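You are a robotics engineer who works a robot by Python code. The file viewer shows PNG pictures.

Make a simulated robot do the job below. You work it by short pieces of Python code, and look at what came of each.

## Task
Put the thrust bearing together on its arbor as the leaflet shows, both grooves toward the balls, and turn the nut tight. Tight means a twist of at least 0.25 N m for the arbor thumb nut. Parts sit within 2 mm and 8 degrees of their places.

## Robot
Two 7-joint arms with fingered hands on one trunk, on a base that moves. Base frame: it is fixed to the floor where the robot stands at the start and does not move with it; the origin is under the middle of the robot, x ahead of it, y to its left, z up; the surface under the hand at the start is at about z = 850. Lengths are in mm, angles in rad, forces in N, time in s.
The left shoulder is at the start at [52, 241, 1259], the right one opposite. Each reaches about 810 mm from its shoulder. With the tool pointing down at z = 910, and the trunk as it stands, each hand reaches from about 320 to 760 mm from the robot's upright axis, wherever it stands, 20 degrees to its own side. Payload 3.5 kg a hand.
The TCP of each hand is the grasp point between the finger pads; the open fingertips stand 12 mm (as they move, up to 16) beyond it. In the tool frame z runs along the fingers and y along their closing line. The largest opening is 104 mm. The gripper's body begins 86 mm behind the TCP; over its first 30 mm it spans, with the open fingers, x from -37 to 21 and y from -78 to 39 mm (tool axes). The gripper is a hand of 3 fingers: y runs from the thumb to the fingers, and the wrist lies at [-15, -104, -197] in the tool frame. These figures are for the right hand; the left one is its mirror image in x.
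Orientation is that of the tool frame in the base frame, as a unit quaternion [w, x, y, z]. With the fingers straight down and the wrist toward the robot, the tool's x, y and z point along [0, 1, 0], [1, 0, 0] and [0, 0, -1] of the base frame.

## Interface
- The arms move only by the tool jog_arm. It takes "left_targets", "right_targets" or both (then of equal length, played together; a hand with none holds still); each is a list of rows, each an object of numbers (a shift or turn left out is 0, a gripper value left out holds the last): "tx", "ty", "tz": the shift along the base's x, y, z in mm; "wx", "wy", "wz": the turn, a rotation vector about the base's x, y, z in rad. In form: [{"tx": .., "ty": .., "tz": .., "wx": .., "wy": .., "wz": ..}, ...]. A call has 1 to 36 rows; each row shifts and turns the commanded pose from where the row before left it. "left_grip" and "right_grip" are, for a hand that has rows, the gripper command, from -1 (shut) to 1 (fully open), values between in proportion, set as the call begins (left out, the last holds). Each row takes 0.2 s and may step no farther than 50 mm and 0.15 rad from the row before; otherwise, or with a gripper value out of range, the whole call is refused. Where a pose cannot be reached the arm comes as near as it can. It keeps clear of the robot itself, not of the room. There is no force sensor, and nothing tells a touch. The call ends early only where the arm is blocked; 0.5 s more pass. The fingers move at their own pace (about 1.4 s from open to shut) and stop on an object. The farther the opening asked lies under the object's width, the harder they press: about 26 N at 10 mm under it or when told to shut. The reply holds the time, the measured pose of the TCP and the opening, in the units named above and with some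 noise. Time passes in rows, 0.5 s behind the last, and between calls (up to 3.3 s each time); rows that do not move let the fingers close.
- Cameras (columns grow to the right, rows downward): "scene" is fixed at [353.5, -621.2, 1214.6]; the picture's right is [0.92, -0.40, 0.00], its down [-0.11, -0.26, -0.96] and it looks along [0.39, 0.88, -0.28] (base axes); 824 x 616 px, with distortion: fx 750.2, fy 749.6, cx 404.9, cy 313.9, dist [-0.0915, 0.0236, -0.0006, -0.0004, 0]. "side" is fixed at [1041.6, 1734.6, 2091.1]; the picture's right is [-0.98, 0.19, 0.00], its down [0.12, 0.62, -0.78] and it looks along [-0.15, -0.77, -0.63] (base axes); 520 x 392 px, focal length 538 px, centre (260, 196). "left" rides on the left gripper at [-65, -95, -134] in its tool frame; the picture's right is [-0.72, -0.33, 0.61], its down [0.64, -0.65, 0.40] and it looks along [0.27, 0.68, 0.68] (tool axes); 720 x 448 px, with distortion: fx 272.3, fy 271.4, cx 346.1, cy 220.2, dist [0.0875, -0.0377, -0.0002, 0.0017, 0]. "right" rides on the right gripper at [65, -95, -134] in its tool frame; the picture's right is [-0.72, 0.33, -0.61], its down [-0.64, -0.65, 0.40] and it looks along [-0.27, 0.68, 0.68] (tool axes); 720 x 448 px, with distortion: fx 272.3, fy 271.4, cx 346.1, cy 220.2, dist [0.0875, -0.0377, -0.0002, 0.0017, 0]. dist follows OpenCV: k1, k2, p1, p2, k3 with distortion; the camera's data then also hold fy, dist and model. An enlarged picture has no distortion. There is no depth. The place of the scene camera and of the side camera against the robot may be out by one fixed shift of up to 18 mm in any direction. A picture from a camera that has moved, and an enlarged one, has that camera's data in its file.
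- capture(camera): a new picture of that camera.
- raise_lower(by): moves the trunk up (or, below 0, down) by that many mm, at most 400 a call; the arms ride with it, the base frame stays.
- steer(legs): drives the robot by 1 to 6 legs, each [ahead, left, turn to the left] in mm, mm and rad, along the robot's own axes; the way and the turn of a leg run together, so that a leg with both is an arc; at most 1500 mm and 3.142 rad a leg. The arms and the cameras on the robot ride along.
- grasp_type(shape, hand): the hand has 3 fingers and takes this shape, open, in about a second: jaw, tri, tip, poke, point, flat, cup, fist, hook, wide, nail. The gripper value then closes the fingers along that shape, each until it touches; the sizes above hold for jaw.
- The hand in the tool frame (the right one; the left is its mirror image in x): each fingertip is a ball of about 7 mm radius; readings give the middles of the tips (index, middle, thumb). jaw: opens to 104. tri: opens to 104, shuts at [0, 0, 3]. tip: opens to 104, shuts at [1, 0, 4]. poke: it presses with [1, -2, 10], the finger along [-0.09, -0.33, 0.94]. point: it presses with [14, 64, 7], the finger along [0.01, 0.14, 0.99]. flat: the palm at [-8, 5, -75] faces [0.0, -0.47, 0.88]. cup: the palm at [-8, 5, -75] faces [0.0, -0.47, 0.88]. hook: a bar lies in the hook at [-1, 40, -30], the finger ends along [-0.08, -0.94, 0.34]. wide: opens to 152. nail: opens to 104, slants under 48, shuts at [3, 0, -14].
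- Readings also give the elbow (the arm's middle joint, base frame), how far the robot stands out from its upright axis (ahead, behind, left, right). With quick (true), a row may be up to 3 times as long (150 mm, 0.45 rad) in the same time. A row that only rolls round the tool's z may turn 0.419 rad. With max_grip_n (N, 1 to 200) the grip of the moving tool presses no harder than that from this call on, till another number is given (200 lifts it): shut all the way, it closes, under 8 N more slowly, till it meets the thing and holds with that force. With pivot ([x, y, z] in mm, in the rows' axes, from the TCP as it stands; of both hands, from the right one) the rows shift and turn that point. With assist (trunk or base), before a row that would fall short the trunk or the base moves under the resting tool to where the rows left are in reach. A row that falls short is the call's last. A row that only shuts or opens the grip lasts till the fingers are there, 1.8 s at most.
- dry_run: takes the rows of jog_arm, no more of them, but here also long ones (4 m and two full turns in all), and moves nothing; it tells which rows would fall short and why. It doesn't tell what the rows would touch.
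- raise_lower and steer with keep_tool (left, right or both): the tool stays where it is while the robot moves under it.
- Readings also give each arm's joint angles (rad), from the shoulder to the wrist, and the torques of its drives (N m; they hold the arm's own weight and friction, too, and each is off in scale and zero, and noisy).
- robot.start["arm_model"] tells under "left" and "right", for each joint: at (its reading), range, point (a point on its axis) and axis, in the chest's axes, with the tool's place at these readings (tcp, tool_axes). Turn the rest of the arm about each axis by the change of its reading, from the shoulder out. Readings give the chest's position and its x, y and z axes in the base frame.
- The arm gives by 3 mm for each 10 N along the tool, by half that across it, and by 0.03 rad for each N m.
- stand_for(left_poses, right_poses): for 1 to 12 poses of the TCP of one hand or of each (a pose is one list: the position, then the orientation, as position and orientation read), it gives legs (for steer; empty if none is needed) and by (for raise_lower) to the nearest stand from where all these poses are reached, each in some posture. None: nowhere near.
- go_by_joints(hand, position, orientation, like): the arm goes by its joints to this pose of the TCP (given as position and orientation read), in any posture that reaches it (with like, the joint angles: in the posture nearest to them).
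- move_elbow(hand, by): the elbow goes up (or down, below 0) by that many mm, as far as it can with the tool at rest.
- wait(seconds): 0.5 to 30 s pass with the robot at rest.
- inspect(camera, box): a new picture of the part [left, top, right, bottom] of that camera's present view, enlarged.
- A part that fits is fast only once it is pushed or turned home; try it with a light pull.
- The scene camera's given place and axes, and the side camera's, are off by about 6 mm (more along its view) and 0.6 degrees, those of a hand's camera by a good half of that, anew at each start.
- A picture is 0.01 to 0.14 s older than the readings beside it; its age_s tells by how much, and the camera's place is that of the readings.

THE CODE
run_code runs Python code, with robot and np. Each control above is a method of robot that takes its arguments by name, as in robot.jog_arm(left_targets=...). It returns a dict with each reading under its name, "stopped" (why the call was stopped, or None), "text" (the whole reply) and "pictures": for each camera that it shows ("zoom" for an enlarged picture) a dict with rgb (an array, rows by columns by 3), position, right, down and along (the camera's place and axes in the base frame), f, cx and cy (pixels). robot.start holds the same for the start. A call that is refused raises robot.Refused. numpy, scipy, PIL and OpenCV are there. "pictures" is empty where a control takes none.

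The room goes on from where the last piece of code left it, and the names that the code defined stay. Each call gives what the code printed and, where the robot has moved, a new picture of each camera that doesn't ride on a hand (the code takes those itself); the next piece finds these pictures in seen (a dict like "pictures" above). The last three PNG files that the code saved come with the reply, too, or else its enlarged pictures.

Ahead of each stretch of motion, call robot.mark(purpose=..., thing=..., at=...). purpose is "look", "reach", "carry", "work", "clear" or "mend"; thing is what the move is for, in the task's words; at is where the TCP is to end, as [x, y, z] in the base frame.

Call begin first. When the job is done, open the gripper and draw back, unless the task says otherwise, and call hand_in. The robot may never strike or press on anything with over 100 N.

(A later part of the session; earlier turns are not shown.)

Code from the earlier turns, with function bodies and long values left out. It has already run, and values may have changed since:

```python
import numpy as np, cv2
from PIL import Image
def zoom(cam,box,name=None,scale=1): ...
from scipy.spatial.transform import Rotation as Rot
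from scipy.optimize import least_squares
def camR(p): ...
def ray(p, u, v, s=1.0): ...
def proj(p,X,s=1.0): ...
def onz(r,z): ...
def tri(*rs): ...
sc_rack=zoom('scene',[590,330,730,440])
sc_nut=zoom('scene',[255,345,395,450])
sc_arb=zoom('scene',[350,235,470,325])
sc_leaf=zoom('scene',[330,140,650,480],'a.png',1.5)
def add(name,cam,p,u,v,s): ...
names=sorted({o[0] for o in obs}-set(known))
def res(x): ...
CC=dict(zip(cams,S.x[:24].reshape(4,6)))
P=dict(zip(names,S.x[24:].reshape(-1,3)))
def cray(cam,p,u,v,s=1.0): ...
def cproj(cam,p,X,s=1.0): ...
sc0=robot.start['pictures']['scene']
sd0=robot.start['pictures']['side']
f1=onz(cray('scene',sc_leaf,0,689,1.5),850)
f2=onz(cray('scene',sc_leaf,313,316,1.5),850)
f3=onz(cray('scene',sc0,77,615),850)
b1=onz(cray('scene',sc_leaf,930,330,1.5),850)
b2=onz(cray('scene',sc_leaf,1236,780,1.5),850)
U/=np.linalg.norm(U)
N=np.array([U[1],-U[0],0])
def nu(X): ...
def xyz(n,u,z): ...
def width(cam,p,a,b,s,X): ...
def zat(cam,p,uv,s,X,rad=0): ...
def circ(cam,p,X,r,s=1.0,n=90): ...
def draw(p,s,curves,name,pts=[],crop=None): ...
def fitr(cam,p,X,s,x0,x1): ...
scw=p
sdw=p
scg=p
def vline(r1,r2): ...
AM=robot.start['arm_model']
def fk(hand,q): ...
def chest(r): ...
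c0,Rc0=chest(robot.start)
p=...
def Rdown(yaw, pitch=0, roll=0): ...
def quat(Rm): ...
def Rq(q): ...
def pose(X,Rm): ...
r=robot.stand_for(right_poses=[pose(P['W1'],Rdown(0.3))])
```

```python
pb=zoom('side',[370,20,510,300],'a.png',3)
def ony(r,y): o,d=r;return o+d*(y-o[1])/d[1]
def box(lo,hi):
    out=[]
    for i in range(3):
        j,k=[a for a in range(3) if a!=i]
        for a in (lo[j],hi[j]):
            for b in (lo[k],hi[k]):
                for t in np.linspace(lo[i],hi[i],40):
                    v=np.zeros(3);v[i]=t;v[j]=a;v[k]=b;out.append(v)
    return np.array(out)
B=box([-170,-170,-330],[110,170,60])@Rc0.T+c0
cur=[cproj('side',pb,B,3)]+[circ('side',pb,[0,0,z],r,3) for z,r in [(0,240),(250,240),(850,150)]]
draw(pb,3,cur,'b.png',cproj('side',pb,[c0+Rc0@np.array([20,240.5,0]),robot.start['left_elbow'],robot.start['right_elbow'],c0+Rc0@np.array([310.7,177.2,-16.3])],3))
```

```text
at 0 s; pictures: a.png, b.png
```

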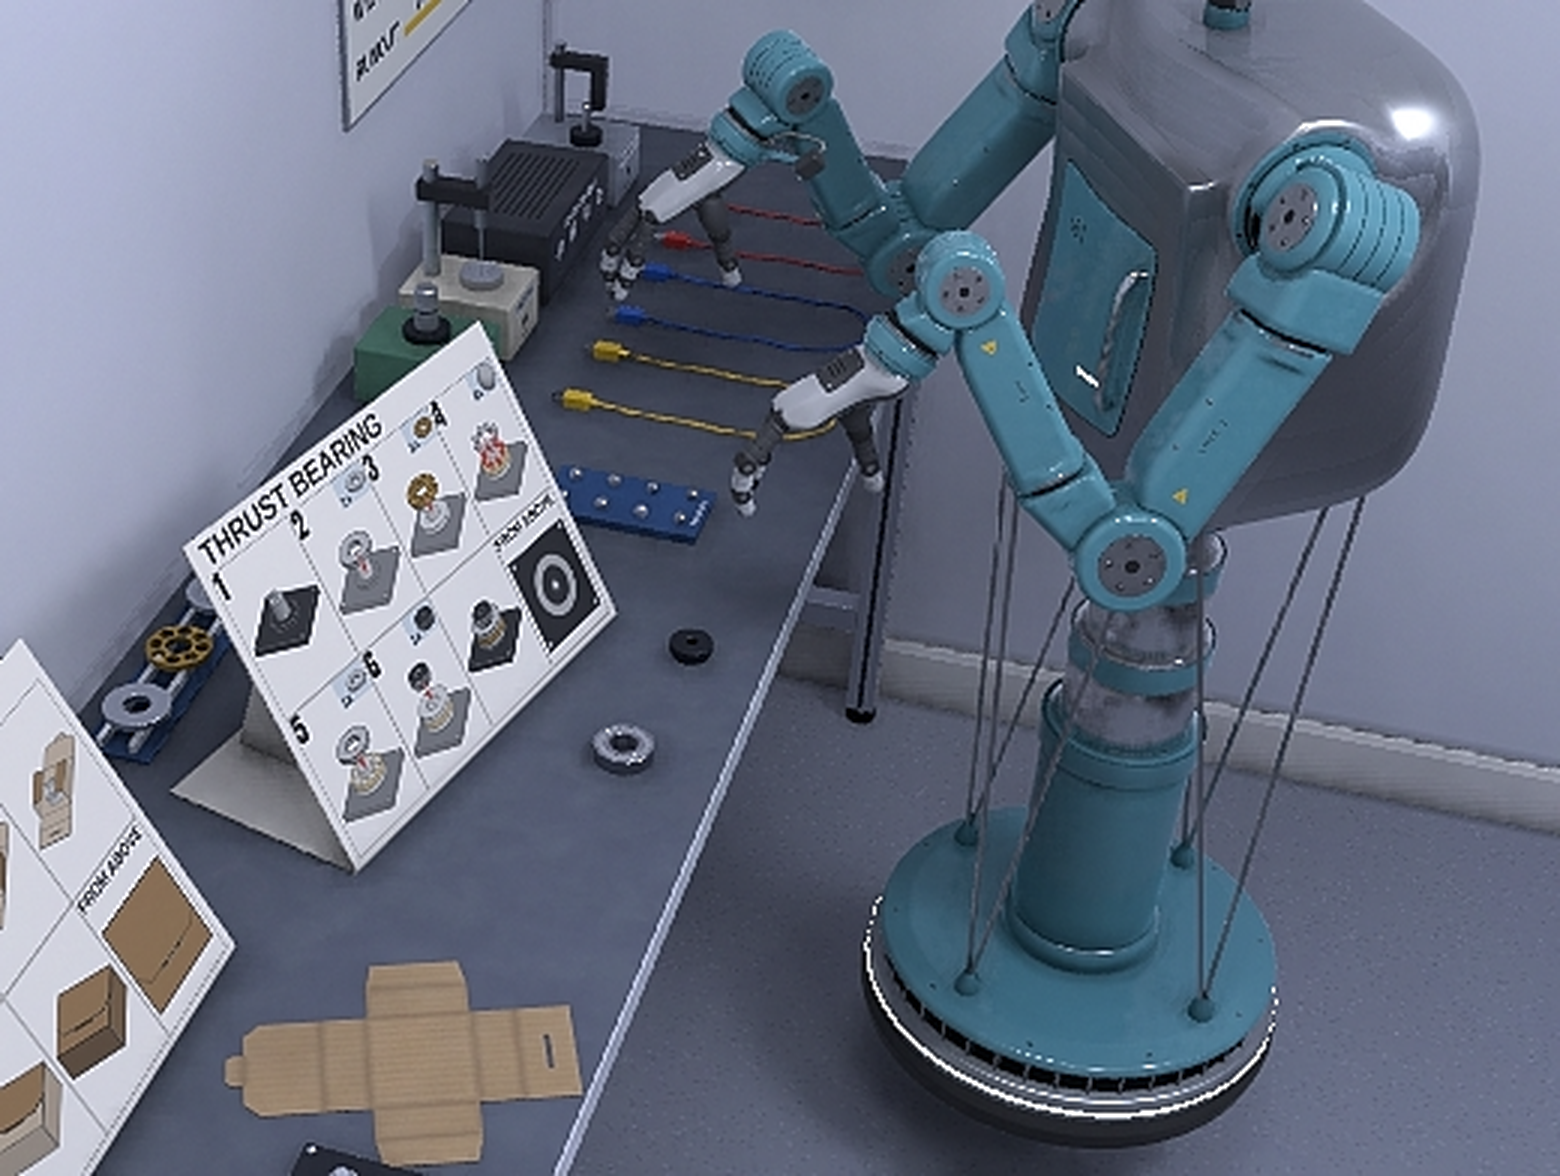

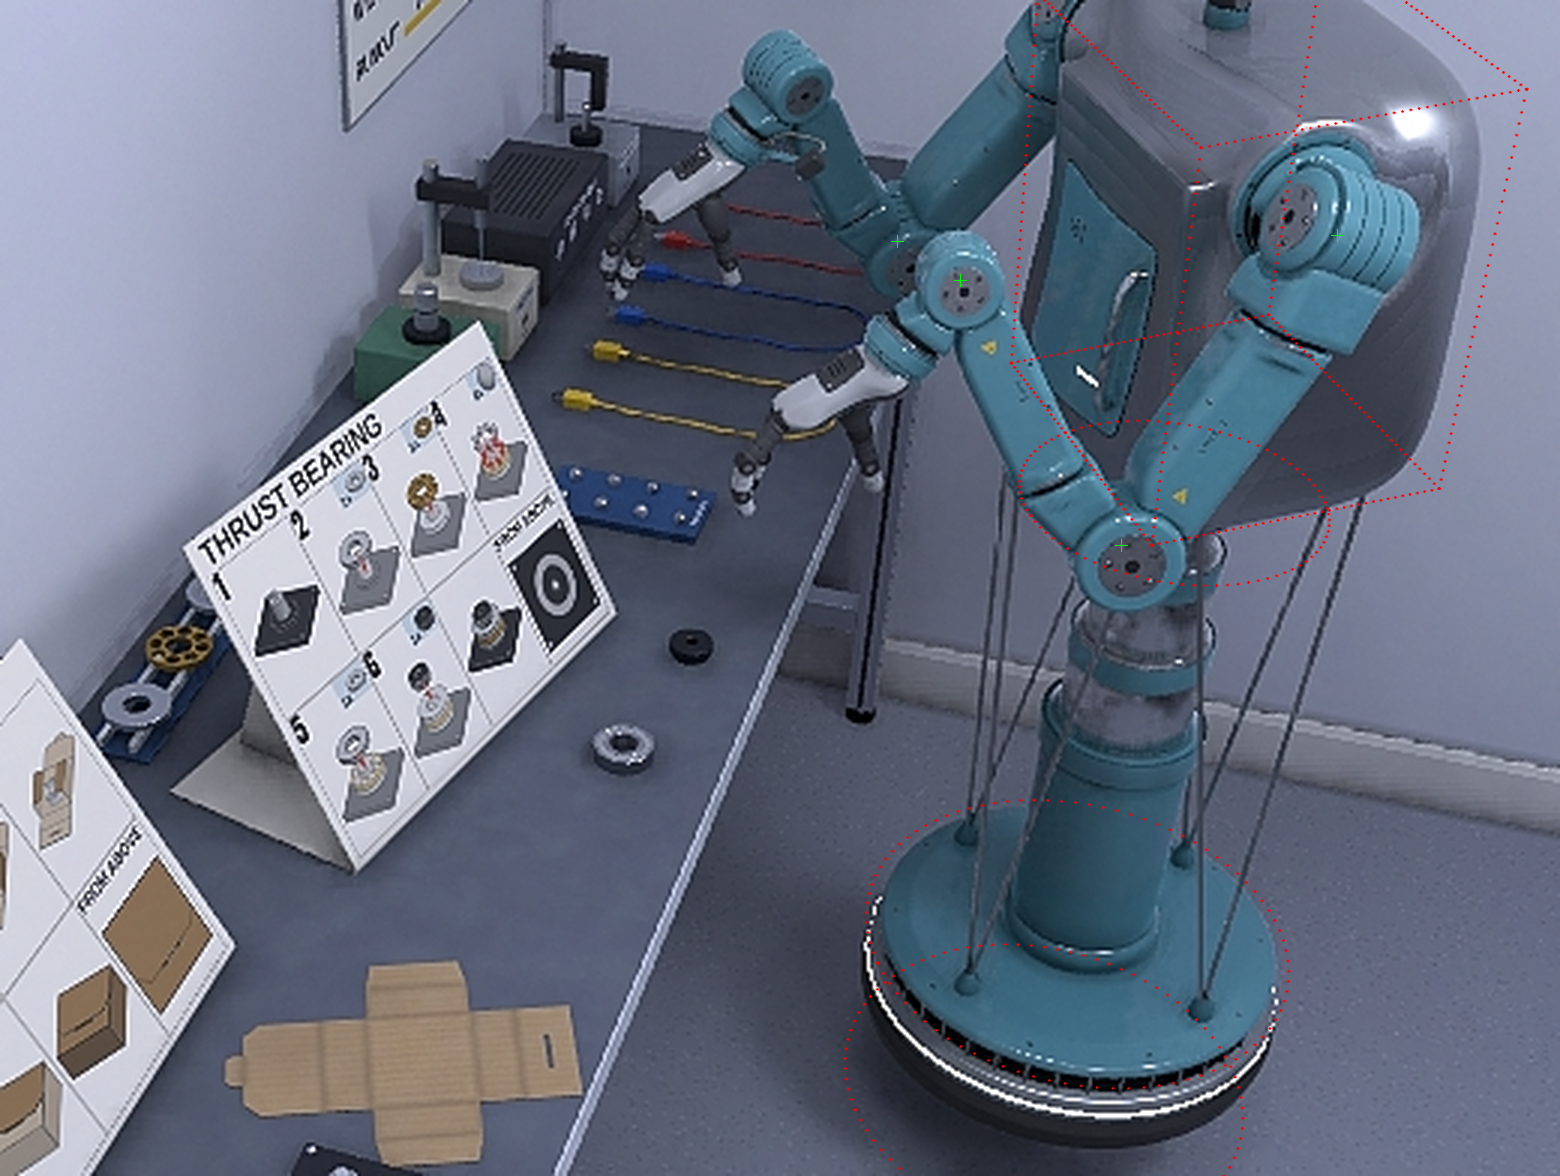

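```python
from scipy.spatial import cKDTree
from scipy.optimize import minimize
Lbr,Ltr,Ltl=P['Lbr'],P['Ltr'],P['Ltl'];Lbl=Lbr+Ltl-Ltr
nl=np.cross(Ltl-Ltr,Lbr-Ltr);nl/=np.linalg.norm(nl)
def onpl(r,p0,n): o,d=r;return o+d*((p0-o)@n)/(d@n)
def tri_pts(a,b,c,n=30): return np.array([a+(b-a)*i/n+(c-a)*j/n for i in range(n+1) for j in range(n+1-i)])
def quad_pts(a,b,c,n=50): return np.array([a+(b-a)*i/n+(c-a)*j/n for i in range(n+1) for j in range(n+1)])
OB=[quad_pts(Ltr,Ltl,Lbr)]
el=(Ltl-Ltr)/np.linalg.norm(Ltl-Ltr)
for ap,bb in [((612,303),(738,792)),((733,218),(828,602))]:
    b=onz(cray('scene',sc_leaf,*bb,1.5),853);a=onpl(cray('scene',sc_leaf,*ap,1.5),b,el);f=Lbr+el*((b-Lbr)@el)
    print(nu(a),nu(b),(a-Ltr)@nl);OB.append(tri_pts(a,b,f))
OB.append(quad_pts(xyz(770,894,1114),xyz(772,1316,1114),xyz(620,893,852)))
OB.append(np.array([xyz(*v) for v in box([710,-10,850],[850,110,910])]+[xyz(*v) for v in box([760,30,910],[800,70,965])]+[xyz(*v) for v in box([720,-130,850],[860,-20,1030])]))
OBS=np.vstack(OB);KD=cKDTree(OBS)
HN=np.arctan2(N[1],N[0])
def chest_at(n,u,h,dz=0):
    Rz=Rot.from_euler('z',HN+h).as_matrix();return xyz(n,u,0)+Rz@np.array([32,0,1260.2+dz]),Rz@Rc0
def spheres(hand,q,c,Rc,op=40):
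    p,Rt,pts,ax=fk(hand,q);sx=1 if hand=='right' else -1
    S=[];r=[]
    for a,b,rad in [(pts[1],pts[3],48),(pts[3],pts[5],45)]:
        for t in np.linspace(0,1,9): S.append(a+(b-a)*t);r.append(rad)
    S+=[pts[3],pts[5]];r+=[58,53]
    for v,rad in [([-15,-60,-148],46),([-10,-30,-115],34),([-5,5,-90],30),([-3,op-10,-60],24),([-3,op+6,-30],22),([0,-40,-70],20),([0,-op-5,-30],14),([65,-95,-134],26),([35,-85,-145],15)]:
        S.append(p+Rt@(np.array(v)*[sx,1,1]));r.append(rad)
    return c+np.array(S)@Rc.T,np.array(r)
def clear(hand,q,c,Rc,op=40):
    S,r=spheres(hand,q,c,Rc,op)
    return KD.query(S)[0]-r, 888-S@N-r, S[:,2]-r-850
def ik(hand,X,Rm,c,Rc,q0,w=0.02,elb=None):
    lo,hi=np.array(AM[hand]['range']).T;Xc=Rc.T@(X-c);Rcm=Rc.T@Rm
    def f(q):
        p,Rt,pts,ax=fk(hand,q);e=[*(p-Xc),*(200*Rot.from_matrix(Rt@Rcm.T).as_rotvec()),*(w*(q-q0))]
        if elb is not None: e+=list(0.003*(c+Rc@pts[3]-elb))
        return e
    s=least_squares(f,np.clip(q0,lo+1e-3,hi-1e-3),bounds=(lo,hi));return s.x,np.linalg.norm(s.fun[:6])
# pure geometry: swivel scan
def swivel(X,Rm,sh,hand='right'):
    sx=1 if hand=='right' else -1
    W=X+Rm@np.array([-15*sx,-104.4,-197.2]);d=np.linalg.norm(W-sh)
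    if d>580: return d,None
    a=(303**2-280.3**2+d*d)/(2*d);rr=np.sqrt(max(303**2-a*a,0));e=(W-sh)/d
    dn=np.array([0,0,-1.]);dn-=e*(dn@e);dn/=np.linalg.norm(dn);rt=np.cross(dn,e)*sx
    out=[]
    for ph in np.radians([0,30,60,90,120,150,180]):
        E=sh+a*e+rr*(np.cos(ph)*dn+np.sin(ph)*rt)
        t=np.linspace(0,1,12)[:,None]
        out.append(min((KD.query(sh+(E-sh)*t)[0]-48).min(),(KD.query(E+(W-E)*t)[0]-45).min(),KD.query(E)[0]-58,KD.query(W)[0]-53))
    return d,np.round(out)
for nmn in ['W1','C','W2']:
  for dz in (0,80):
    for us in (150,200,250,300,350):
        sh=xyz(375,us,1259+dz)
        print(nmn,dz,us,[swivel(P[nmn]-[0,0,1],Rdown(HN+np.radians(y)),sh) for y in (35,)])
```

```text
[ 602.21  430.5  1055.31] [659.93 416.29 853.  ] -4.93158612451794
[ 659.93  678.71 1054.51] [717.69 664.49 853.  ] -4.327295673345585
W1 0 150 [(np.float64(489.5649545970585), array([ 4., 38., 51., 58., 60., 53., 39.]))]
W1 0 200 [(np.float64(464.4974373404658), array([-7., 33., 49., 57., 61., 56., 43.]))]
W1 0 250 [(np.float64(443.66867572784537), array([-22.,  25.,  43.,  52.,  60.,  57.,  45.]))]
W1 0 300 [(np.float64(427.6983964762319), array([-38.,  14.,  35.,  43.,  56.,  57.,  48.]))]
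W1 0 350 [(np.float64(417.1449902307111), array([-44.,  -4.,  22.,  31.,  50.,  55.,  49.]))]
W1 80 150 [(np.float64(525.9166006276236), array([-15.,  13.,  32.,  46.,  53.,  51.,  39.]))]
W1 80 200 [(np.float64(502.66519209306244), array([-23.,   9.,  30.,  46.,  57.,  54.,  44.]))]
W1 80 250 [(np.float64(483.4835259532587), array([-37.,   0.,  23.,  43.,  57.,  57.,  47.]))]
W1 80 300 [(np.float64(468.8713516460943), array([-36., -12.,  12.,  36.,  55.,  57.,  50.]))]
W1 80 350 [(np.float64(459.265031240868), array([-42., -26.,  -2.,  25.,  50.,  56.,  52.]))]
C 0 150 [(np.float64(541.6856176013815), array([-38., -12.,   2.,  17.,  26.,  21.,   8.]))]
C 0 200 [(np.float64(510.4602877357741), array([-40.,  -4.,  13.,  29.,  35.,  29.,  16.]))]
C 0 250 [(np.float64(482.40657374707115), array([-39.,  -6.,  15.,  32.,  39.,  33.,  19.]))]
C 0 300 [(np.float64(458.10751951205464), array([-42., -15.,  11.,  29.,  39.,  35.,  22.]))]
C 0 350 [(np.float64(438.188197550535), array([-41., -27.,   1.,  20.,  38.,  36.,  25.]))]
C 80 150 [(np.float64(574.7127628002128), array([-35., -28., -13.,   1.,   8.,   7.,   2.]))]
C 80 200 [(np.float64(545.3816615587224), array([-38., -41., -12.,  18.,  27.,  24.,  15.]))]
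C 80 250 [(np.float64(519.2182140522922), array([-38., -40., -14.,  24.,  34.,  30.,  20.]))]
C 80 300 [(np.float64(496.7232135130701), array([-43., -41., -21.,  24.,  36.,  34.,  24.]))]
C 80 350 [(np.float64(478.4144101946033), array([-38., -40., -32.,  19.,  35.,  36.,  27.]))]
W2 0 150 [(np.float64(603.5022078119202), None)]
W2 0 200 [(np.float64(567.7439810870648), array([-40., -41., -42., -20., -11., -12., -19.]))]
W2 0 250 [(np.float64(534.2766523883636), array([-44., -50., -46.,  -3.,   8.,   3.,  -8.]))]
W2 0 300 [(np.float64(503.55720083625397), array([-42., -56., -39.,   6.,  15.,   8.,  -4.]))]
W2 0 350 [(np.float64(476.11780867845147), array([-41., -55., -43.,   8.,  17.,  12.,  -0.]))]
W2 80 150 [(np.float64(633.34452813788), None)]
W2 80 200 [(np.float64(599.3693390130337), None)]
W2 80 250 [(np.float64(567.7692469442565), array([-39., -42., -27., -12.,  -5.,  -6., -12.]))]
W2 80 300 [(np.float64(538.9621795658534), array([-39., -41., -29.,   0.,   8.,   5.,  -4.]))]
W2 80 350 [(np.float64(513.4184883982093), array([-40., -42., -35.,   4.,  13.,  10.,   1.]))]
at 0 s; pictures: none, as the robot has not moved
```

```python
A=[];B=[]
for i in range(8):
    r=robot.capture(camera='right');p=r['pictures']['right']
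    A.append(np.r_[p['position'],p['along']*1000,p['right']*1000])
print(r.keys());print(r['text']);print(np.array(A))
r=robot.dry_run(right_targets=[{'tx':50,'tz':30},{'tx':150,'ty':-100}]);print(r)
import inspect as I
print([m for m in dir(robot) if not m.startswith('_')])
```

```text
dict_keys(['stopped', 'text', 'taken', 'pictures'])
taken
[[ 366.9 -158.  1156.3  682.9 -269.2 -679.1  327.5 -718.1  614.1]
 [ 366.9 -158.  1156.3  682.9 -269.2 -679.1  327.5 -718.1  614.1]
 [ 366.9 -158.  1156.3  682.9 -269.2 -679.1  327.5 -718.1  614.1]
 [ 366.9 -158.  1156.3  682.9 -269.2 -679.1  327.5 -718.1  614.1]
 [ 366.9 -158.  1156.3  682.9 -269.2 -679.1  327.5 -718.1  614.1]
 [ 366.9 -158.  1156.3  682.9 -269.2 -679.1  327.5 -718.1  614.1]
 [ 366.9 -158.  1156.3  682.9 -269.2 -679.1  327.5 -718.1  614.1]
 [ 366.9 -158.  1156.3  682.9 -269.2 -679.1  327.5 -718.1  614.1]]
{'stopped': None, 'text': 'every row is in reach\nright fingertips at the last pose, as now bent (base frame): [[719.0, -317.0, 1050.0], [720.0, -334.0, 1049.0], [602.0, -323.0, 1051.0]]', 'every row is in reach': '', 'right fingertips at the last pose, as now bent (base frame)': [[719.0, -317.0, 1050.0], [720.0, -334.0, 1049.0], [602.0, -323.0, 1051.0]], 'pictures': {}}
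['Refused', 'start']
at 0 s; pictures: scene, side
```

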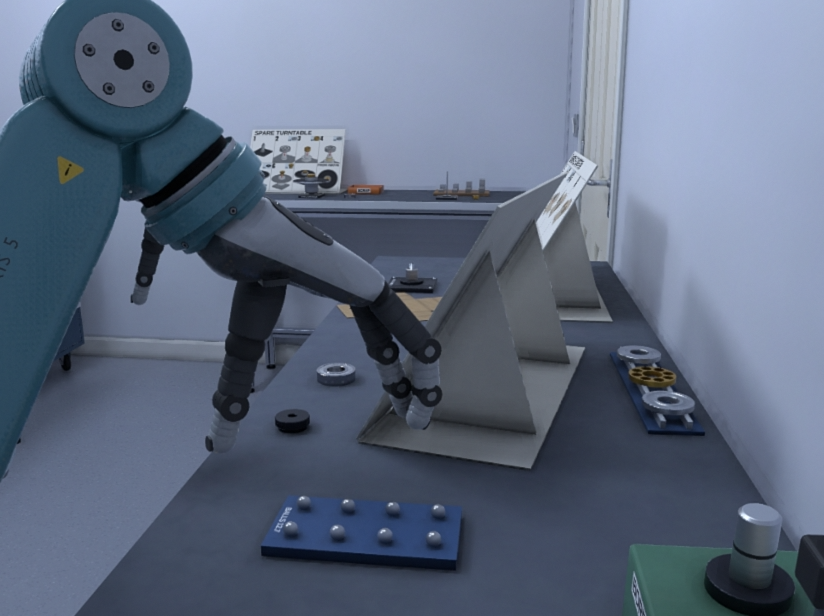

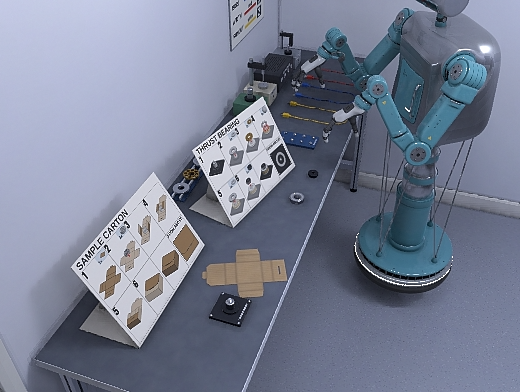

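```python
lo,hi=np.array(AM['right']['range']).T
def Rg(yaw,roll=0,pitch=0): return Rdown(HN+np.radians(yaw),np.radians(pitch),np.radians(roll))
def elbow_at(X,Rm,c,Rc,ph,hand='right'):
    sx=1 if hand=='right' else -1
    sh=c+Rc@np.array([20,-240.5*sx,0]);W=X+Rm@np.array([-15*sx,-104.4,-197.2]);d=np.linalg.norm(W-sh)
    a=(303**2-280.3**2+d*d)/(2*d);rr=np.sqrt(max(303**2-a*a,0));e=(W-sh)/d
    dn=np.array([0,0,-1.]);dn-=e*(dn@e);dn/=np.linalg.norm(dn);rt=np.cross(dn,e)*sx
    return sh+a*e+rr*(np.cos(np.radians(ph))*dn+np.sin(np.radians(ph))*rt),d
def ikph(X,Rm,c,Rc,ph,q0=None,hand='right'):
    E,d=elbow_at(X,Rm,c,Rc,ph,hand)
    if q0 is None: q0=np.array([0.6,1.0,0,1.2,0,-1.0,0])
    Xc=Rc.T@(X-c);Rcm=Rc.T@Rm;Ec=Rc.T@(E-c)
    def f(q):
        p,Rt,pts,ax=fk(hand,q);return [*(p-Xc),*(200*Rot.from_matrix(Rt@Rcm.T).as_rotvec()),*(0.05*(pts[3]-Ec))]
    s=least_squares(f,np.clip(q0,lo+1e-3,hi-1e-3),bounds=(lo,hi),max_nfev=60);return s.x,np.linalg.norm(s.fun[:6]),d
print(nu(Rg(35,10)@[0,0,-100]))
for (n,u,h) in [(140,280,70),(140,340,70),(140,400,70),(140,400,55)]:
  c,Rc=chest_at(n,u,h=np.radians(h))
  for yaw,roll in [(35,0),(35,10),(90,10)]:
    for ph in (90,120):
        q,e,d=ikph(P['W2']-[0,0,1],Rg(yaw,roll),c,Rc,ph);a,b,z=clear('right',q,c,Rc)
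        print((n,u,h),yaw,roll,ph,q,round(e,1),round(d),'leaf',round(a.min()),a.argmin(),'wall',round(b.min()))
```

```text
[  9.96 -14.22  98.48]
(140, 280, 70) 35 0 90 [ 1.12  0.91 -1.32  1.05  0.79 -0.84  1.05] 0.0 530 leaf 0 27 wall 13
(140, 280, 70) 35 0 120 [ 1.52  0.87 -2.09  1.05  1.06 -0.63  1.29] 0.0 530 leaf 0 27 wall 13
(140, 280, 70) 35 10 90 [ 1.05  0.97 -1.24  1.07  0.91 -0.69  1.02] 0.0 528 leaf 9 18 wall 10
(140, 280, 70) 35 10 120 [ 1.5   0.95 -2.07  1.07  1.14 -0.45  1.28] 0.0 528 leaf 24 27 wall 10
(140, 280, 70) 90 10 90 [ 1.14  0.61 -0.17  0.2   1.13 -1.07 -1.12] 15.9 606 leaf -14 18 wall -7
(140, 280, 70) 90 10 120 [ 1.14  0.61 -0.17  0.2   1.13 -1.07 -1.12] 15.9 606 leaf -14 18 wall -7
(140, 340, 70) 35 0 90 [ 0.91  1.1  -1.12  1.32  0.72 -0.88  1.1 ] 0.0 493 leaf 0 27 wall 13
(140, 340, 70) 35 0 120 [ 1.58  1.08 -2.15  1.32  0.88 -0.64  1.43] 0.0 493 leaf 0 27 wall 13
(140, 340, 70) 35 10 90 [ 0.79  1.14 -0.99  1.32  0.83 -0.71  1.06] 0.0 494 leaf 15 7 wall 10
(140, 340, 70) 35 10 120 [ 1.54  1.15 -2.11  1.32  0.92 -0.45  1.44] 0.0 494 leaf 24 27 wall 10
(140, 340, 70) 90 10 90 [ 1.1   0.9  -1.2   0.49  2.17 -0.98 -1.08] 0.0 577 leaf -8 18 wall -28
(140, 340, 70) 90 10 120 [ 1.28  0.91 -1.81  0.49  2.71 -0.91 -1.19] 0.1 577 leaf 9 18 wall -28
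(140, 400, 70) 35 0 90 [ 0.52  1.22 -0.75  1.52  0.67 -0.89  1.09] 0.0 461 leaf 0 27 wall 13
(140, 400, 70) 35 0 120 [ 1.64  1.26 -2.21  1.52  0.74 -0.64  1.5 ] 0.0 461 leaf 0 27 wall 13
(140, 400, 70) 35 10 90 [ 0.32  1.24 -0.54  1.49  0.8  -0.71  1.03] 0.0 466 leaf 11 7 wall 10
(140, 400, 70) 35 10 120 [ 1.53  1.34 -2.1   1.49  0.78 -0.45  1.48] 0.1 466 leaf 24 27 wall 10
(140, 400, 70) 90 10 90 [ 0.81  1.12 -0.92  0.84  2.08 -0.93 -0.99] 0.0 553 leaf 5 18 wall -28
(140, 400, 70) 90 10 120 [ 1.29  1.16 -1.85  0.84  2.7  -0.78 -1.2 ] 0.0 553 leaf 42 18 wall -28
(140, 400, 55) 35 0 90 [ 1.16  0.86 -1.4   1.23  0.76 -0.84  1.03] 0.0 507 leaf 0 27 wall 13
(140, 400, 55) 35 0 120 [ 1.58  0.8  -2.15  1.23  0.95 -0.6   1.34] 0.0 507 leaf 0 27 wall 13
(140, 400, 55) 35 10 90 [ 1.1   0.91 -1.34  1.22  0.91 -0.68  0.97] 0.0 508 leaf 2 18 wall 10
(140, 400, 55) 35 10 120 [ 1.56  0.87 -2.14  1.22  1.04 -0.42  1.3 ] 0.0 508 leaf 24 27 wall 10
(140, 400, 55) 90 10 90 [ 1.18  0.48 -0.31  0.2   1.2  -1.16 -1.2 ] 6.2 592 leaf -13 18 wall -19
(140, 400, 55) 90 10 120 [ 1.18  0.48 -0.31  0.2   1.2  -1.16 -1.2 ] 6.2 592 leaf -13 18 wall -19
at 0 s; pictures: none, as the robot has not moved
```

```python
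def trunk_clear(q,hand='right'):
    p,Rt,pts,ax=fk(hand,q);t=np.linspace(0.3,1,8)[:,None]
    S=np.vstack([pts[1]+(pts[3]-pts[1])*t,pts[3]+(pts[5]-pts[3])*t])
    d=np.maximum(np.maximum(np.array([-170,-165,-330])-S,S-np.array([120,165,50])),0)
    return np.linalg.norm(d,axis=1).min()-45
ARB=P['arb'].copy()
for (n,u,h) in [(-67,734,50),(-30,740,50),(0,740,50),(0,760,45),(-30,700,60)]:
    c,Rc=chest_at(n,u,np.radians(h));print((n,u,h),'shoulder',nu(c+Rc@[20,-240.5,0]))
    for nmn,X,yaws in [('B4',P['B4'],(-45,-20,0)),('arb',ARB-[0,0,10],(0,20,70,110,125)),('mid',xyz(480,640,980),(10,))]:
        for y in yaws:
            o=[]
            for ph in (30,90):
                q,e,d=ikph(X,Rg(y),c,Rc,ph);a,b,z=clear('right',q,c,Rc,15)
                o.append(f"ph{ph} e{e:.0f} lim{np.minimum(q-lo,hi-q).min():.2f} leaf{a.min():.0f} trunk{trunk_clear(q):.0f}")
            print('  ',nmn,y,round(d),o)
```

```text
(-67, 734, 50) shoulder [ 150.61  619.18 1258.44]
   B4 -45 543 ['ph30 e0 lim0.79 leaf44 trunk97', 'ph90 e0 lim0.19 leaf44 trunk104']
   B4 -20 563 ['ph30 e0 lim0.69 leaf74 trunk101', 'ph90 e0 lim0.22 leaf74 trunk105']
   B4 0 590 ['ph30 e5 lim0.16 leaf108 trunk113', 'ph90 e5 lim0.16 leaf108 trunk113']
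   arb 0 541 ['ph30 e0 lim0.37 leaf152 trunk20', 'ph90 e0 lim0.54 leaf152 trunk35']
   arb 20 515 ['ph30 e0 lim0.48 leaf152 trunk32', 'ph90 e0 lim0.69 leaf152 trunk48']
   arb 70 504 ['ph30 e0 lim0.62 leaf162 trunk46', 'ph90 e0 lim0.91 leaf162 trunk67']
   arb 110 552 ['ph30 e0 lim0.60 leaf173 trunk45', 'ph90 e0 lim0.81 leaf173 trunk59']
   arb 125 578 ['ph30 e0 lim0.43 leaf158 trunk37', 'ph90 e0 lim0.43 leaf158 trunk43']
   mid 10 243 ['ph30 e0 lim0.03 leaf77 trunk70', 'ph90 e0 lim0.00 leaf77 trunk111']
(-30, 740, 50) shoulder [ 187.61  625.18 1258.44]
   B4 -45 526 ['ph30 e0 lim0.75 leaf44 trunk89', 'ph90 e0 lim0.12 leaf44 trunk97']
   B4 -20 548 ['ph30 e0 lim0.68 leaf74 trunk94', 'ph90 e0 lim0.13 leaf74 trunk98']
   B4 0 576 ['ph30 e0 lim0.46 leaf112 trunk104', 'ph90 e0 lim0.23 leaf112 trunk106']
   arb 0 525 ['ph30 e0 lim0.32 leaf152 trunk19', 'ph90 e0 lim0.49 leaf152 trunk36']
   arb 20 497 ['ph30 e0 lim0.46 leaf152 trunk31', 'ph90 e0 lim0.65 leaf152 trunk48']
   arb 70 480 ['ph30 e0 lim0.62 leaf162 trunk46', 'ph90 e0 lim0.92 leaf162 trunk68']
   arb 110 526 ['ph30 e0 lim0.62 leaf173 trunk46', 'ph90 e0 lim0.88 leaf173 trunk64']
   arb 125 551 ['ph30 e0 lim0.58 leaf158 trunk42', 'ph90 e0 lim0.79 leaf158 trunk56']
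   mid 10 209 ['ph30 e20 lim0.00 leaf60 trunk66', 'ph90 e20 lim0.00 leaf60 trunk107']
(0, 740, 50) shoulder [ 217.61  625.18 1258.44]
   B4 -45 510 ['ph30 e0 lim0.73 leaf44 trunk83', 'ph90 e0 lim0.08 leaf44 trunk90']
   B4 -20 533 ['ph30 e0 lim0.67 leaf74 trunk87', 'ph90 e0 lim0.09 leaf74 trunk91']
   B4 0 563 ['ph30 e0 lim0.60 leaf112 trunk96', 'ph90 e0 lim0.14 leaf112 trunk98']
   arb 0 517 ['ph30 e0 lim0.25 leaf152 trunk17', 'ph90 e0 lim0.44 leaf152 trunk33']
   arb 20 488 ['ph30 e0 lim0.40 leaf152 trunk29', 'ph90 e0 lim0.59 leaf152 trunk45']
   arb 70 467 ['ph30 e0 lim0.61 leaf162 trunk45', 'ph90 e0 lim0.90 leaf161 trunk67']
   arb 110 509 ['ph30 e0 lim0.62 leaf173 trunk46', 'ph90 e0 lim0.89 leaf163 trunk65']
   arb 125 534 ['ph30 e0 lim0.58 leaf158 trunk43', 'ph90 e0 lim0.82 leaf158 trunk59']
   mid 10 182 ['ph30 e41 lim0.00 leaf43 trunk65', 'ph90 e41 lim0.00 leaf43 trunk105']
(0, 760, 45) shoulder [ 206.77  626.66 1258.44]
   B4 -45 517 ['ph30 e0 lim0.79 leaf44 trunk88', 'ph90 e0 lim0.13 leaf44 trunk98']
   B4 -20 539 ['ph30 e0 lim0.73 leaf74 trunk93', 'ph90 e0 lim0.14 leaf74 trunk99']
   B4 0 569 ['ph30 e0 lim0.61 leaf112 trunk102', 'ph90 e0 lim0.21 leaf112 trunk105']
   arb 0 518 ['ph30 e0 lim0.27 leaf152 trunk9', 'ph90 e0 lim0.45 leaf152 trunk27']
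   arb 20 490 ['ph30 e0 lim0.41 leaf152 trunk22', 'ph90 e0 lim0.59 leaf152 trunk39']
   arb 70 470 ['ph30 e0 lim0.57 leaf162 trunk40', 'ph90 e0 lim0.83 leaf162 trunk61']
   arb 110 514 ['ph30 e0 lim0.56 leaf173 trunk40', 'ph90 e0 lim0.81 leaf172 trunk59']
   arb 125 539 ['ph30 e0 lim0.52 leaf158 trunk37', 'ph90 e0 lim0.73 leaf158 trunk52']
   mid 10 192 ['ph30 e33 lim0.00 leaf49 trunk67', 'ph90 e33 lim0.00 leaf49 trunk110']
(-30, 700, 60) shoulder [ 204.24  624.72 1258.44]
   B4 -45 516 ['ph30 e0 lim0.66 leaf44 trunk79', 'ph90 e0 lim0.05 leaf44 trunk82']
   B4 -20 539 ['ph30 e0 lim0.58 leaf74 trunk82', 'ph90 e0 lim0.06 leaf74 trunk83']
   B4 0 568 ['ph30 e0 lim0.48 leaf112 trunk92', 'ph90 e0 lim0.10 leaf112 trunk92']
   arb 0 521 ['ph30 e0 lim0.28 leaf152 trunk33', 'ph90 e0 lim0.46 leaf152 trunk49']
   arb 20 492 ['ph30 e0 lim0.42 leaf152 trunk41', 'ph90 e0 lim0.62 leaf152 trunk61']
   arb 70 473 ['ph30 e0 lim0.72 leaf162 trunk55', 'ph90 e0 lim0.99 leaf162 trunk80']
   arb 110 517 ['ph30 e0 lim0.73 leaf173 trunk57', 'ph90 e0 lim1.04 leaf173 trunk78']
   arb 125 542 ['ph30 e0 lim0.67 leaf158 trunk55', 'ph90 e0 lim0.89 leaf158 trunk72']
   mid 10 194 ['ph30 e32 lim0.00 leaf50 trunk61', 'ph90 e32 lim0.00 leaf50 trunk96']
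at 0 s; pictures: none, as the robot has not moved
```

```python
RS=(140,320,np.radians(70));cR,RcR=chest_at(*RS)
Xc=xyz(700,480,1150);Rcar=Rg(48)
for ph in (90,110,125):
    q,e,d=ikph(Xc,Rcar,cR,RcR,ph,q0=np.array([1.2,1.0,-1.5,2.0,0.5,-1.0,1.0]));print(ph,q,e,d,nu(cR+RcR@fk('right',q)[2][3]))
qC=None
for nmn,roll in (('W1',0),('C',0),('W2',10)):
    for ph in (90,110,125):
        q,e,d=ikph(P[nmn],Rg(33,roll),cR,RcR,ph);a,b,z=clear('right',q,cR,RcR)
        print(nmn,ph,q,round(e,1),round(d),'leaf',round(a.min()),a.argmin(),'arm',round(a[:20].min()),'wall',round(b.min()),nu(cR+RcR@fk('right',q)[2][3]))
def simpath(q,Xs,Rs,c,Rc,hand='right'):
    # least joint motion
    out=[]
    for X,Rm in zip(Xs,Rs):
        q,e=ik(hand,X,Rm,c,Rc,q,w=0.5);a,b,z=clear(hand,q,c,Rc)
        out.append((q,e,a.min(),a.argmin(),b.min(),nu(c+Rc@fk(hand,q)[2][3])))
    return out
q,e,d=ikph(Xc,Rcar,cR,RcR,110,q0=np.array([1.2,1.0,-1.5,2.0,0.5,-1.0,1.0]));qcar=q
ts=np.linspace(0,1,6)
for o in simpath(q,[Xc+(P['W1']+[0,0,60]-Xc)*t for t in ts]+[P['W1']],[Rg(48-15*t) for t in ts]+[Rg(33)],cR,RcR): print(o[0],np.round(o[1:5]),o[5])
q0=np.array(robot.start['right_joint angles'])
for t in np.linspace(0,1,8):
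    qq=q0+(qcar-q0)*t;p=fk('right',qq)[0];a,b,z=clear('right',qq,c0,Rc0,60);print(nu(c0+Rc0@p),round(a.min()),round(z.min()))
```

```text
90 [ 1.26  1.95 -0.92  2.29  1.39 -1.22  0.84] 0.001496463874720902 292.24207730385064 [ 628.32  115.21 1309.79]
110 [ 0.79  2.17 -0.68  2.29  1.49 -0.9   0.89] 0.0013982595615536456 292.24207730385064 [ 598.4   119.3  1391.72]
125 [ 0.57  2.36 -0.63  2.29  1.57 -0.65  0.91] 0.0013227133819026999 292.24207730385064 [ 570.53  140.62 1447.19]
W1 90 [-0.4   1.22  0.17  1.72  0.64 -0.86  1.01] 0.0 422 leaf 49 13 arm 49 wall 8 [ 643.5   168.23 1156.75]
W1 110 [-0.52  1.47  0.05  1.72  0.63 -0.7   1.32] 0.0 422 leaf 56 14 arm 56 wall 8 [ 668.19  190.21 1218.13]
W1 125 [-0.62  1.66 -0.04  1.72  0.56 -0.58  1.61] 0.0 422 leaf 59 15 arm 59 wall 8 [ 679.38  220.12 1259.68]
C 90 [ 0.45  1.24 -0.68  1.54  0.65 -0.91  1.12] 0.0 456 leaf 35 12 arm 35 wall 10 [ 667.19  249.65 1157.92]
C 110 [ 1.24  1.33 -1.7   1.54  0.71 -0.75  1.39] 0.0 456 leaf 40 15 arm 40 wall 10 [ 683.19  272.51 1214.36]
C 125 [ 1.8   1.24 -2.43  1.54  0.72 -0.62  1.61] 0.0 456 leaf 39 15 arm 39 wall 10 [ 686.38  300.25 1252.56]
W2 90 [ 0.9   1.09 -1.1   1.26  0.82 -0.73  1.11] 0.0 503 leaf 16 18 arm 16 wall 9 [ 667.14  317.91 1155.93]
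W2 110 [ 1.33  1.12 -1.78  1.26  0.92 -0.57  1.34] 0.0 503 leaf 21 27 arm 34 wall 9 [ 677.22  336.74 1202.26]
W2 125 [ 1.62  1.05 -2.25  1.26  0.96 -0.44  1.54] 0.0 503 leaf 21 27 arm 33 wall 9 [ 676.95  358.8  1233.62]
[ 0.79  2.17 -0.68  2.29  1.49 -0.9   0.89] [  0.  60.  26. 133.] [ 598.4   119.31 1391.72]
[ 0.75  2.1  -0.79  2.26  1.3  -0.84  1.01] [  0.  45.  26. 108.] [ 614.79  130.52 1377.11]
[ 0.72  2.01 -0.9   2.19  1.13 -0.8   1.11] [ 0. 57. 27. 83.] [ 631.87  143.12 1356.81]
[ 0.69  1.91 -0.98  2.1   0.98 -0.77  1.21] [ 0. 15. 27. 58.] [ 647.38  156.9  1332.61]
[ 0.66  1.81 -1.04  1.98  0.86 -0.74  1.28] [ 0.  9. 27. 33.] [ 660.24  171.86 1305.46]
[ 0.63  1.69 -1.09  1.83  0.78 -0.7   1.34] [ 0. 46. 27.  8.] [ 669.77  188.02 1275.48]
[ 0.57  1.57 -1.14  1.72  0.6  -0.63  1.47] [ 0. 59. 15.  8.] [ 674.94  204.67 1240.73]
[ 510.88   43.25 1022.35] 157 93
[ 542.77   20.58 1040.59] 132 124
[ 561.2    -7.87 1054.48] 116 172
[ 569.42  -44.57 1065.19] 105 224
[ 569.49  -89.08 1076.66] 107 238
[ 562.7  -138.01 1093.08] 116 252
[ 550.61 -186.61 1117.14] 140 275
[ 535.58 -231.2  1150.01] 191 308
at 0 s; pictures: none, as the robot has not moved
```

```python
from scipy.interpolate import CubicSpline, PchipInterpolator
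from scipy.spatial.transform import Slerp
def curve(keys,n):
    # keys: list of (X,R); smooth path through them, n samples
    X=np.array([k[0] for k in keys]);s=np.r_[0,np.cumsum(np.linalg.norm(np.diff(X,axis=0),axis=1)+1e-3)]
    f=PchipInterpolator(s,X);sl=Slerp(s,Rot.from_matrix([k[1] for k in keys]));t=np.linspace(0,s[-1],n)
    return f(t),sl(t).as_matrix()
RS=(145,400,np.radians(50));cR,RcR=chest_at(*RS)
Xc=xyz(690,620,1160);Rcar=Rg(50)
qcar,e,d=ikph(Xc,Rcar,cR,RcR,100,q0=np.array([1.5,1.0,-1.5,2.0,0.5,-1.0,1.0]));print(qcar,e,d)
for nmn,roll,via in (('W1',0,(805,510,1080)),('C',0,(815,560,1080)),('W2',10,(822,615,1080))):
    print(nmn)
    Xs,Rs=curve([(Xc,Rcar),(xyz(770,via[1]+30,1150),Rg(50,roll/2)),(xyz(*via),Rg(48,roll)),(P[nmn]+[0,0,50],Rg(34,roll)),(P[nmn],Rg(33,roll))],11)
    for X,o in zip(Xs,simpath(qcar,Xs,Rs,cR,RcR)): print(nu(X).round(),o[0],np.round(o[1:5]),o[5].round())
for t in np.linspace(0,1,8):
    qq=q0+(qcar-q0)*t;p=fk('right',qq)[0];a,b,z=clear('right',qq,c0,Rc0,60);print(nu(c0+Rc0@p),round(a.min()),round(z.min()))
```

```text
[ 2.24  1.01 -1.97  1.93  1.37 -1.16  0.96] 0.0011332058474431662 379.1271798301127
W1
[ 690.  620. 1160.] [ 2.24  1.01 -1.97  1.93  1.37 -1.16  0.96] [  0.  62.  26. 144.] [ 650.  251. 1349.]
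[ 723.  586. 1159.] [ 2.26  1.13 -1.98  1.91  1.39 -1.15  0.82] [  0.  68.  26. 111.] [ 648.  218. 1334.]
[ 752.  557. 1155.] [ 2.26  1.22 -1.99  1.87  1.41 -1.14  0.68] [ 0. 84. 26. 83.] [ 645.  194. 1321.]
[ 775.  536. 1147.] [ 2.26  1.28 -2.    1.83  1.42 -1.12  0.59] [  0. 100.  26.  59.] [ 642.  180. 1311.]
[ 795.  520. 1115.] [ 2.2   1.33 -2.03  1.8   1.39 -1.04  0.55] [  0. 107.  26.  39.] [ 640.  169. 1298.]
[ 806.  509. 1074.] [ 2.14  1.36 -2.08  1.79  1.33 -0.94  0.57] [ 0. 80. 27. 27.] [ 639.  163. 1286.]
[ 811.  500. 1036.] [ 2.07  1.37 -2.12  1.8   1.22 -0.86  0.69] [ 0. 50. 27. 20.] [ 639.  162. 1278.]
[814. 492. 995.] [ 1.98  1.36 -2.16  1.79  1.09 -0.78  0.84] [ 0. 31. 27. 15.] [ 641.  165. 1270.]
[817. 488. 954.] [ 1.87  1.32 -2.19  1.76  0.95 -0.71  1.02] [ 0. 36. 27. 11.] [ 645.  175. 1263.]
[817. 486. 913.] [ 1.75  1.27 -2.19  1.71  0.81 -0.66  1.22] [ 0. 55. 19.  9.] [ 651.  191. 1252.]
[817. 486. 872.] [ 1.62  1.2  -2.18  1.63  0.69 -0.59  1.37] [ 0. 51. 14.  8.] [ 655.  209. 1237.]
C
[ 690.  620. 1160.] [ 2.24  1.01 -1.97  1.93  1.37 -1.16  0.96] [  0.  62.  26. 144.] [ 650.  251. 1349.]
[ 731.  607. 1158.] [ 2.23  1.06 -1.98  1.82  1.4  -1.12  0.81] [  0.  68.  26. 103.] [ 651.  239. 1340.]
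[ 764.  593. 1152.] [ 2.21  1.1  -1.99  1.74  1.43 -1.08  0.69] [ 0. 84. 26. 71.] [ 651.  230. 1332.]
[ 789.  577. 1135.] [ 2.17  1.14 -2.    1.69  1.43 -1.04  0.61] [ 0. 98. 26. 45.] [ 652.  221. 1322.]
[ 810.  562. 1100.] [ 2.11  1.18 -2.04  1.66  1.4  -0.95  0.58] [  0. 101.  27.  23.] [ 653.  213. 1308.]
[ 816.  561. 1065.] [ 2.05  1.17 -2.07  1.65  1.33 -0.87  0.66] [ 0. 70. 27. 16.] [ 655.  216. 1299.]
[ 817.  566. 1028.] [ 1.97  1.14 -2.09  1.64  1.22 -0.82  0.81] [ 0. 38. 27. 13.] [ 658.  227. 1290.]
[817. 571. 989.] [ 1.88  1.1  -2.11  1.62  1.1  -0.77  0.98] [ 0. 14. 27. 12.] [ 662.  242. 1278.]
[816. 575. 949.] [ 1.77  1.05 -2.11  1.58  0.98 -0.74  1.15] [ 0. 20. 27. 11.] [ 664.  258. 1263.]
[815. 576. 911.] [ 1.67  1.   -2.1   1.52  0.88 -0.7   1.29] [ 0. 33. 19. 11.] [ 665.  273. 1246.]
[815. 576. 872.] [ 1.57  0.95 -2.1   1.45  0.8  -0.65  1.38] [ 0. 33. 14. 10.] [ 664.  286. 1227.]
W2
[ 690.  620. 1160.] [ 2.24  1.01 -1.97  1.93  1.37 -1.16  0.96] [  0.  62.  26. 144.] [ 650.  251. 1349.]
[ 733.  638. 1158.] [ 2.18  0.98 -1.96  1.72  1.44 -1.07  0.81] [  0.  66.  26. 100.] [ 653.  265. 1344.]
[ 766.  645. 1151.] [ 2.12  0.96 -1.94  1.56  1.51 -1.01  0.67] [ 0. 79. 26. 66.] [ 655.  274. 1335.]
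[ 792.  635. 1133.] [ 2.06  0.99 -1.94  1.49  1.56 -0.94  0.58] [ 0. 90. 26. 39.] [ 658.  267. 1323.]
[ 816.  617. 1098.] [ 1.98  1.04 -1.95  1.43  1.6  -0.85  0.5 ] [  0. 106.  26.  14.] [ 661.  256. 1304.]
[ 824.  618. 1063.] [ 1.91  1.03 -1.97  1.4   1.58 -0.77  0.53] [ 0. 85. 27.  4.] [ 663.  261. 1292.]
[ 823.  632. 1027.] [ 1.85  0.98 -2.    1.39  1.48 -0.69  0.69] [ 0. 52. 27.  4.] [ 665.  278. 1282.]
[819. 649. 989.] [ 1.77  0.91 -2.02  1.35  1.36 -0.63  0.87] [ 0. 21. 27.  6.] [ 665.  300. 1269.]
[815. 662. 950.] [ 1.69  0.84 -2.03  1.29  1.23 -0.59  1.05] [ 0. 13. 27.  9.] [ 663.  322. 1251.]
[814. 666. 912.] [ 1.6   0.78 -2.03  1.23  1.13 -0.55  1.19] [ 0. 28. 27. 10.] [ 660.  337. 1231.]
[814. 666. 872.] [ 1.5   0.73 -2.03  1.14  1.07 -0.48  1.24] [ 0. 21. 27.  9.] [ 654.  349. 1208.]
[ 510.88   43.25 1022.35] 157 93
[ 510.13  113.9  1082.6 ] 172 140
[ 498.47  154.37 1116.46] 144 198
[ 495.71  165.44 1128.28] 139 260
[ 509.21  151.15 1130.6 ] 140 288
[ 534.7   117.8  1134.49] 160 296
[ 563.15   73.55 1144.58] 208 304
[ 587.68   27.24 1160.01] 171 318
at 0 s; pictures: none, as the robot has not moved
```

```python
LOG=[];ST=dict(robot.start)
def keep(r):
    global ST
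    if 'right_position' in r: ST=r;LOG.append({k:v for k,v in r.items() if k!='pictures'})
    if r.get('stopped'): print('STOPPED',r['stopped'])
    return r
def stand(r=None):
    r=r or ST;x,y,h=r['robot x, y, heading'];v=nu([x,y,0]);return np.array([v[0],v[1],np.degrees(h-HN)])
def show(r=None):
    r=r or ST;c,Rc=chest(r);q=np.array(r['right_joint angles']);a,b,z=clear('right',q,c,Rc)
    e=Rot.from_matrix(Rq(r['right_orientation'])@Rdown(HN).T).as_euler('ZYX',degrees=True)
    print('t',r['t'],'tcp',nu(r['right_position']),'ypr',e,'w',r['right_grip_width'],'elbow',nu(r['right_elbow']).round(),'q',q)
    print('   stand',stand(r),'chest z',c[2],'tilt',round(float(np.arccos(Rc[2,2])),3),'leaf',round(a.min()),a.argmin(),'wall',round(b.min()),'tips',r['right_fingertips'])
def arcleg(dw,h0,dth):
    v=Rot.from_euler('z',-h0).apply([dw[0],dw[1],0])[:2]
    if abs(dth)>1e-4:
        V=np.array([[np.sin(dth),-(1-np.cos(dth))],[1-np.cos(dth),np.sin(dth)]])/dth;v=np.linalg.solve(V,v)
    return [float(v[0]),float(v[1]),float(dth)]
RS=(140,400,np.radians(50));cR,RcR=chest_at(*RS)
X1=xyz(780,530,1160);R1=Rg(50)
q1,e,d=ikph(X1,R1,cR,RcR,100,q0=qcar);print(q1,e,d)
X1s=c0+Rc0@RcR.T@(X1-cR);R1s=Rc0@RcR.T@R1
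print(nu(X1s),[round(clear('right',q0+(q1-q0)*t,c0,Rc0,60)[0].min()) for t in np.linspace(0,1,8)])
robot.mark(purpose='reach',thing='lower grooved washer',at=[float(v) for v in X1s])
r=keep(robot.go_by_joints(hand='right',position=[float(v) for v in X1s],orientation=[float(v) for v in quat(R1s)],like=[float(v) for v in q1]))
print(r['text']);show()
```

```text
[ 2.6   1.21 -2.4   1.78  1.56 -1.    0.53] 0.001190937577921283 410.32166972383965
[ 647.72  -89.04 1160.01] [157, 162, 136, 134, 160, 173, 135, 139]
t: 4.0
left_position: [443.9, 162.0, 1019.6]
left_orientation: [0.0, 0.707, 0.707, 0.0]
left_grip_width: 103.6
left_shape: jaw
left_fingertips: [[-5.7, 57.5, 3.7], [11.2, 58.6, 3.9], [0.3, -59.6, 1.9]]
left_joint angles: [0.494, 0.103, -0.305, 2.269, 0.026, -2.011, 0.333]
left_joint torques: [9.0, -1.64, 0.78, 2.29, -0.12, 0.58, -0.03]
left_elbow: [195.1, 260.1, 994.2]
right_position: [510.9, -407.7, 1159.9]
right_orientation: [-0.001, 0.708, 0.707, 0.0]
right_grip_width: 103.6
right_shape: jaw
right_fingertips: [[7.0, 57.5, 2.9], [-10.6, 60.4, 3.6], [-0.2, -59.2, 2.8]]
right_joint angles: [2.492, 1.239, -2.265, 1.773, 1.527, -1.054, 0.522]
right_joint torques: [6.89, -5.49, 9.22, -0.51, -0.37, 0.65, 0.03]
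right_elbow: [144.4, -519.1, 1334.2]
trunk travel left (down, up): [-355.0, 400.0]
robot x, y, heading: [1.3, 1.9, 0.001]
stands out: [587.0, 240.0, 323.0, 588.0]
chest position: [32.1, -1.1, 1259.9]
chest axes: [[0.9961, 0.0, -0.0881], [0.0, 1.0, 0.0], [0.0881, 0.0, 0.9961]]
t 4.0 tcp [ 647.54  -89.02 1159.9 ] ypr [30.68  0.03  0.11] w 103.6 elbow [ 390. -372. 1334.] q [ 2.49  1.24 -2.27  1.77  1.53 -1.05  0.52]
   stand [ 0.15  2.3  30.82] chest z 1259.9 tilt 0.088 leaf 140 24 wall 176 tips [[7.0, 57.5, 2.9], [-10.6, 60.4, 3.6], [-0.2, -59.2, 2.8]]
at 4 s; pictures: scene, side
```

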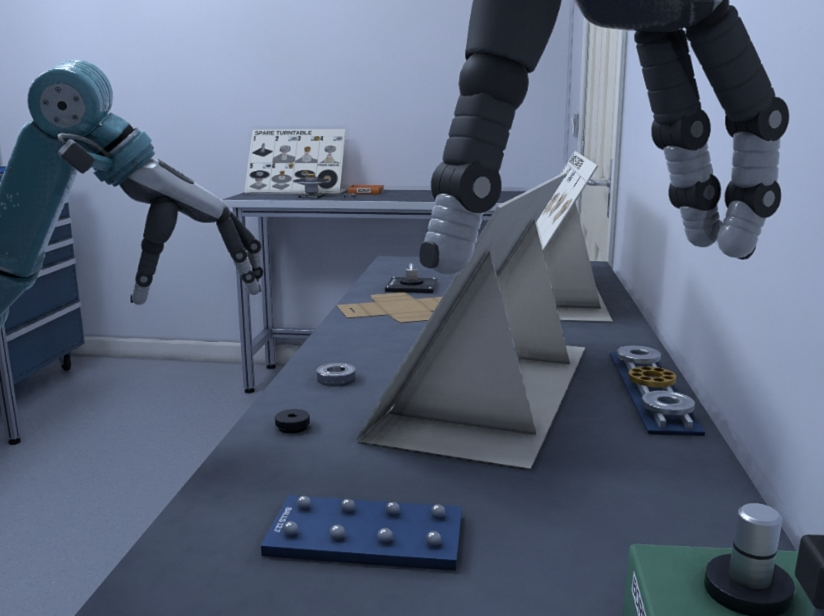

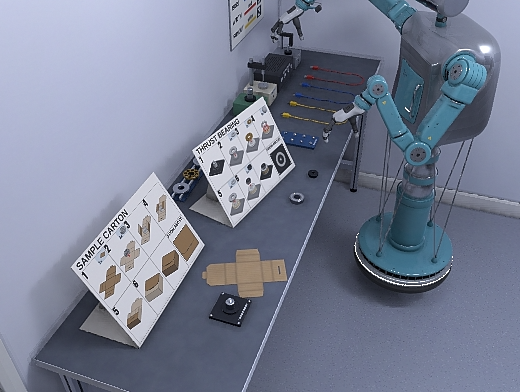

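```python
def cap(cam,name=None,s=1.5):
    p=robot.capture(camera=cam)['pictures'][cam]
    if name: Image.fromarray(p['rgb']).resize((int(p['rgb'].shape[1]*s),int(p['rgb'].shape[0]*s)),Image.LANCZOS).save(name)
    return p
r1=cap('right','a.png')
def intool(p,r=None,hand='right'):
    r=r or ST;Rt=Rq(r[hand+'_orientation']);return Rt.T@(p['position']-r[hand+'_position']),Rt.T@camR(p)
print(intool(r1),intool(robot.start['pictures']['right'],robot.start))
def zoomat(cam,X,half,name=None,s=1.5,ref=None):
    ref=ref or cap(cam);uv=cproj(cam,ref,X)[0];H,W=ref['rgb'].shape[:2];hw=half;hh=half*H/W
    b=[max(0,uv[0]-hw),max(0,uv[1]-hh),min(W,uv[0]+hw),min(H,uv[1]+hh)]
    return zoom(cam,[int(round(v)) for v in b],name,s)
r1_rack=zoomat('right',P['C'],60,'b.png',ref=r1)
sc_hand1=zoom('scene',[400,100,824,300],'c.png',1.3);st1=ST
```

```text
(array([  64.86,  -93.08, -135.08]), array([[-0.72, -0.64, -0.27],
       [ 0.33, -0.65,  0.68],
       [-0.61,  0.4 ,  0.68]])) (array([  64.77,  -92.79, -133.8 ]), array([[-0.72, -0.64, -0.27],
       [ 0.33, -0.65,  0.68],
       [-0.61,  0.4 ,  0.68]]))
at 4 s; pictures: a.png, b.png, c.png
```

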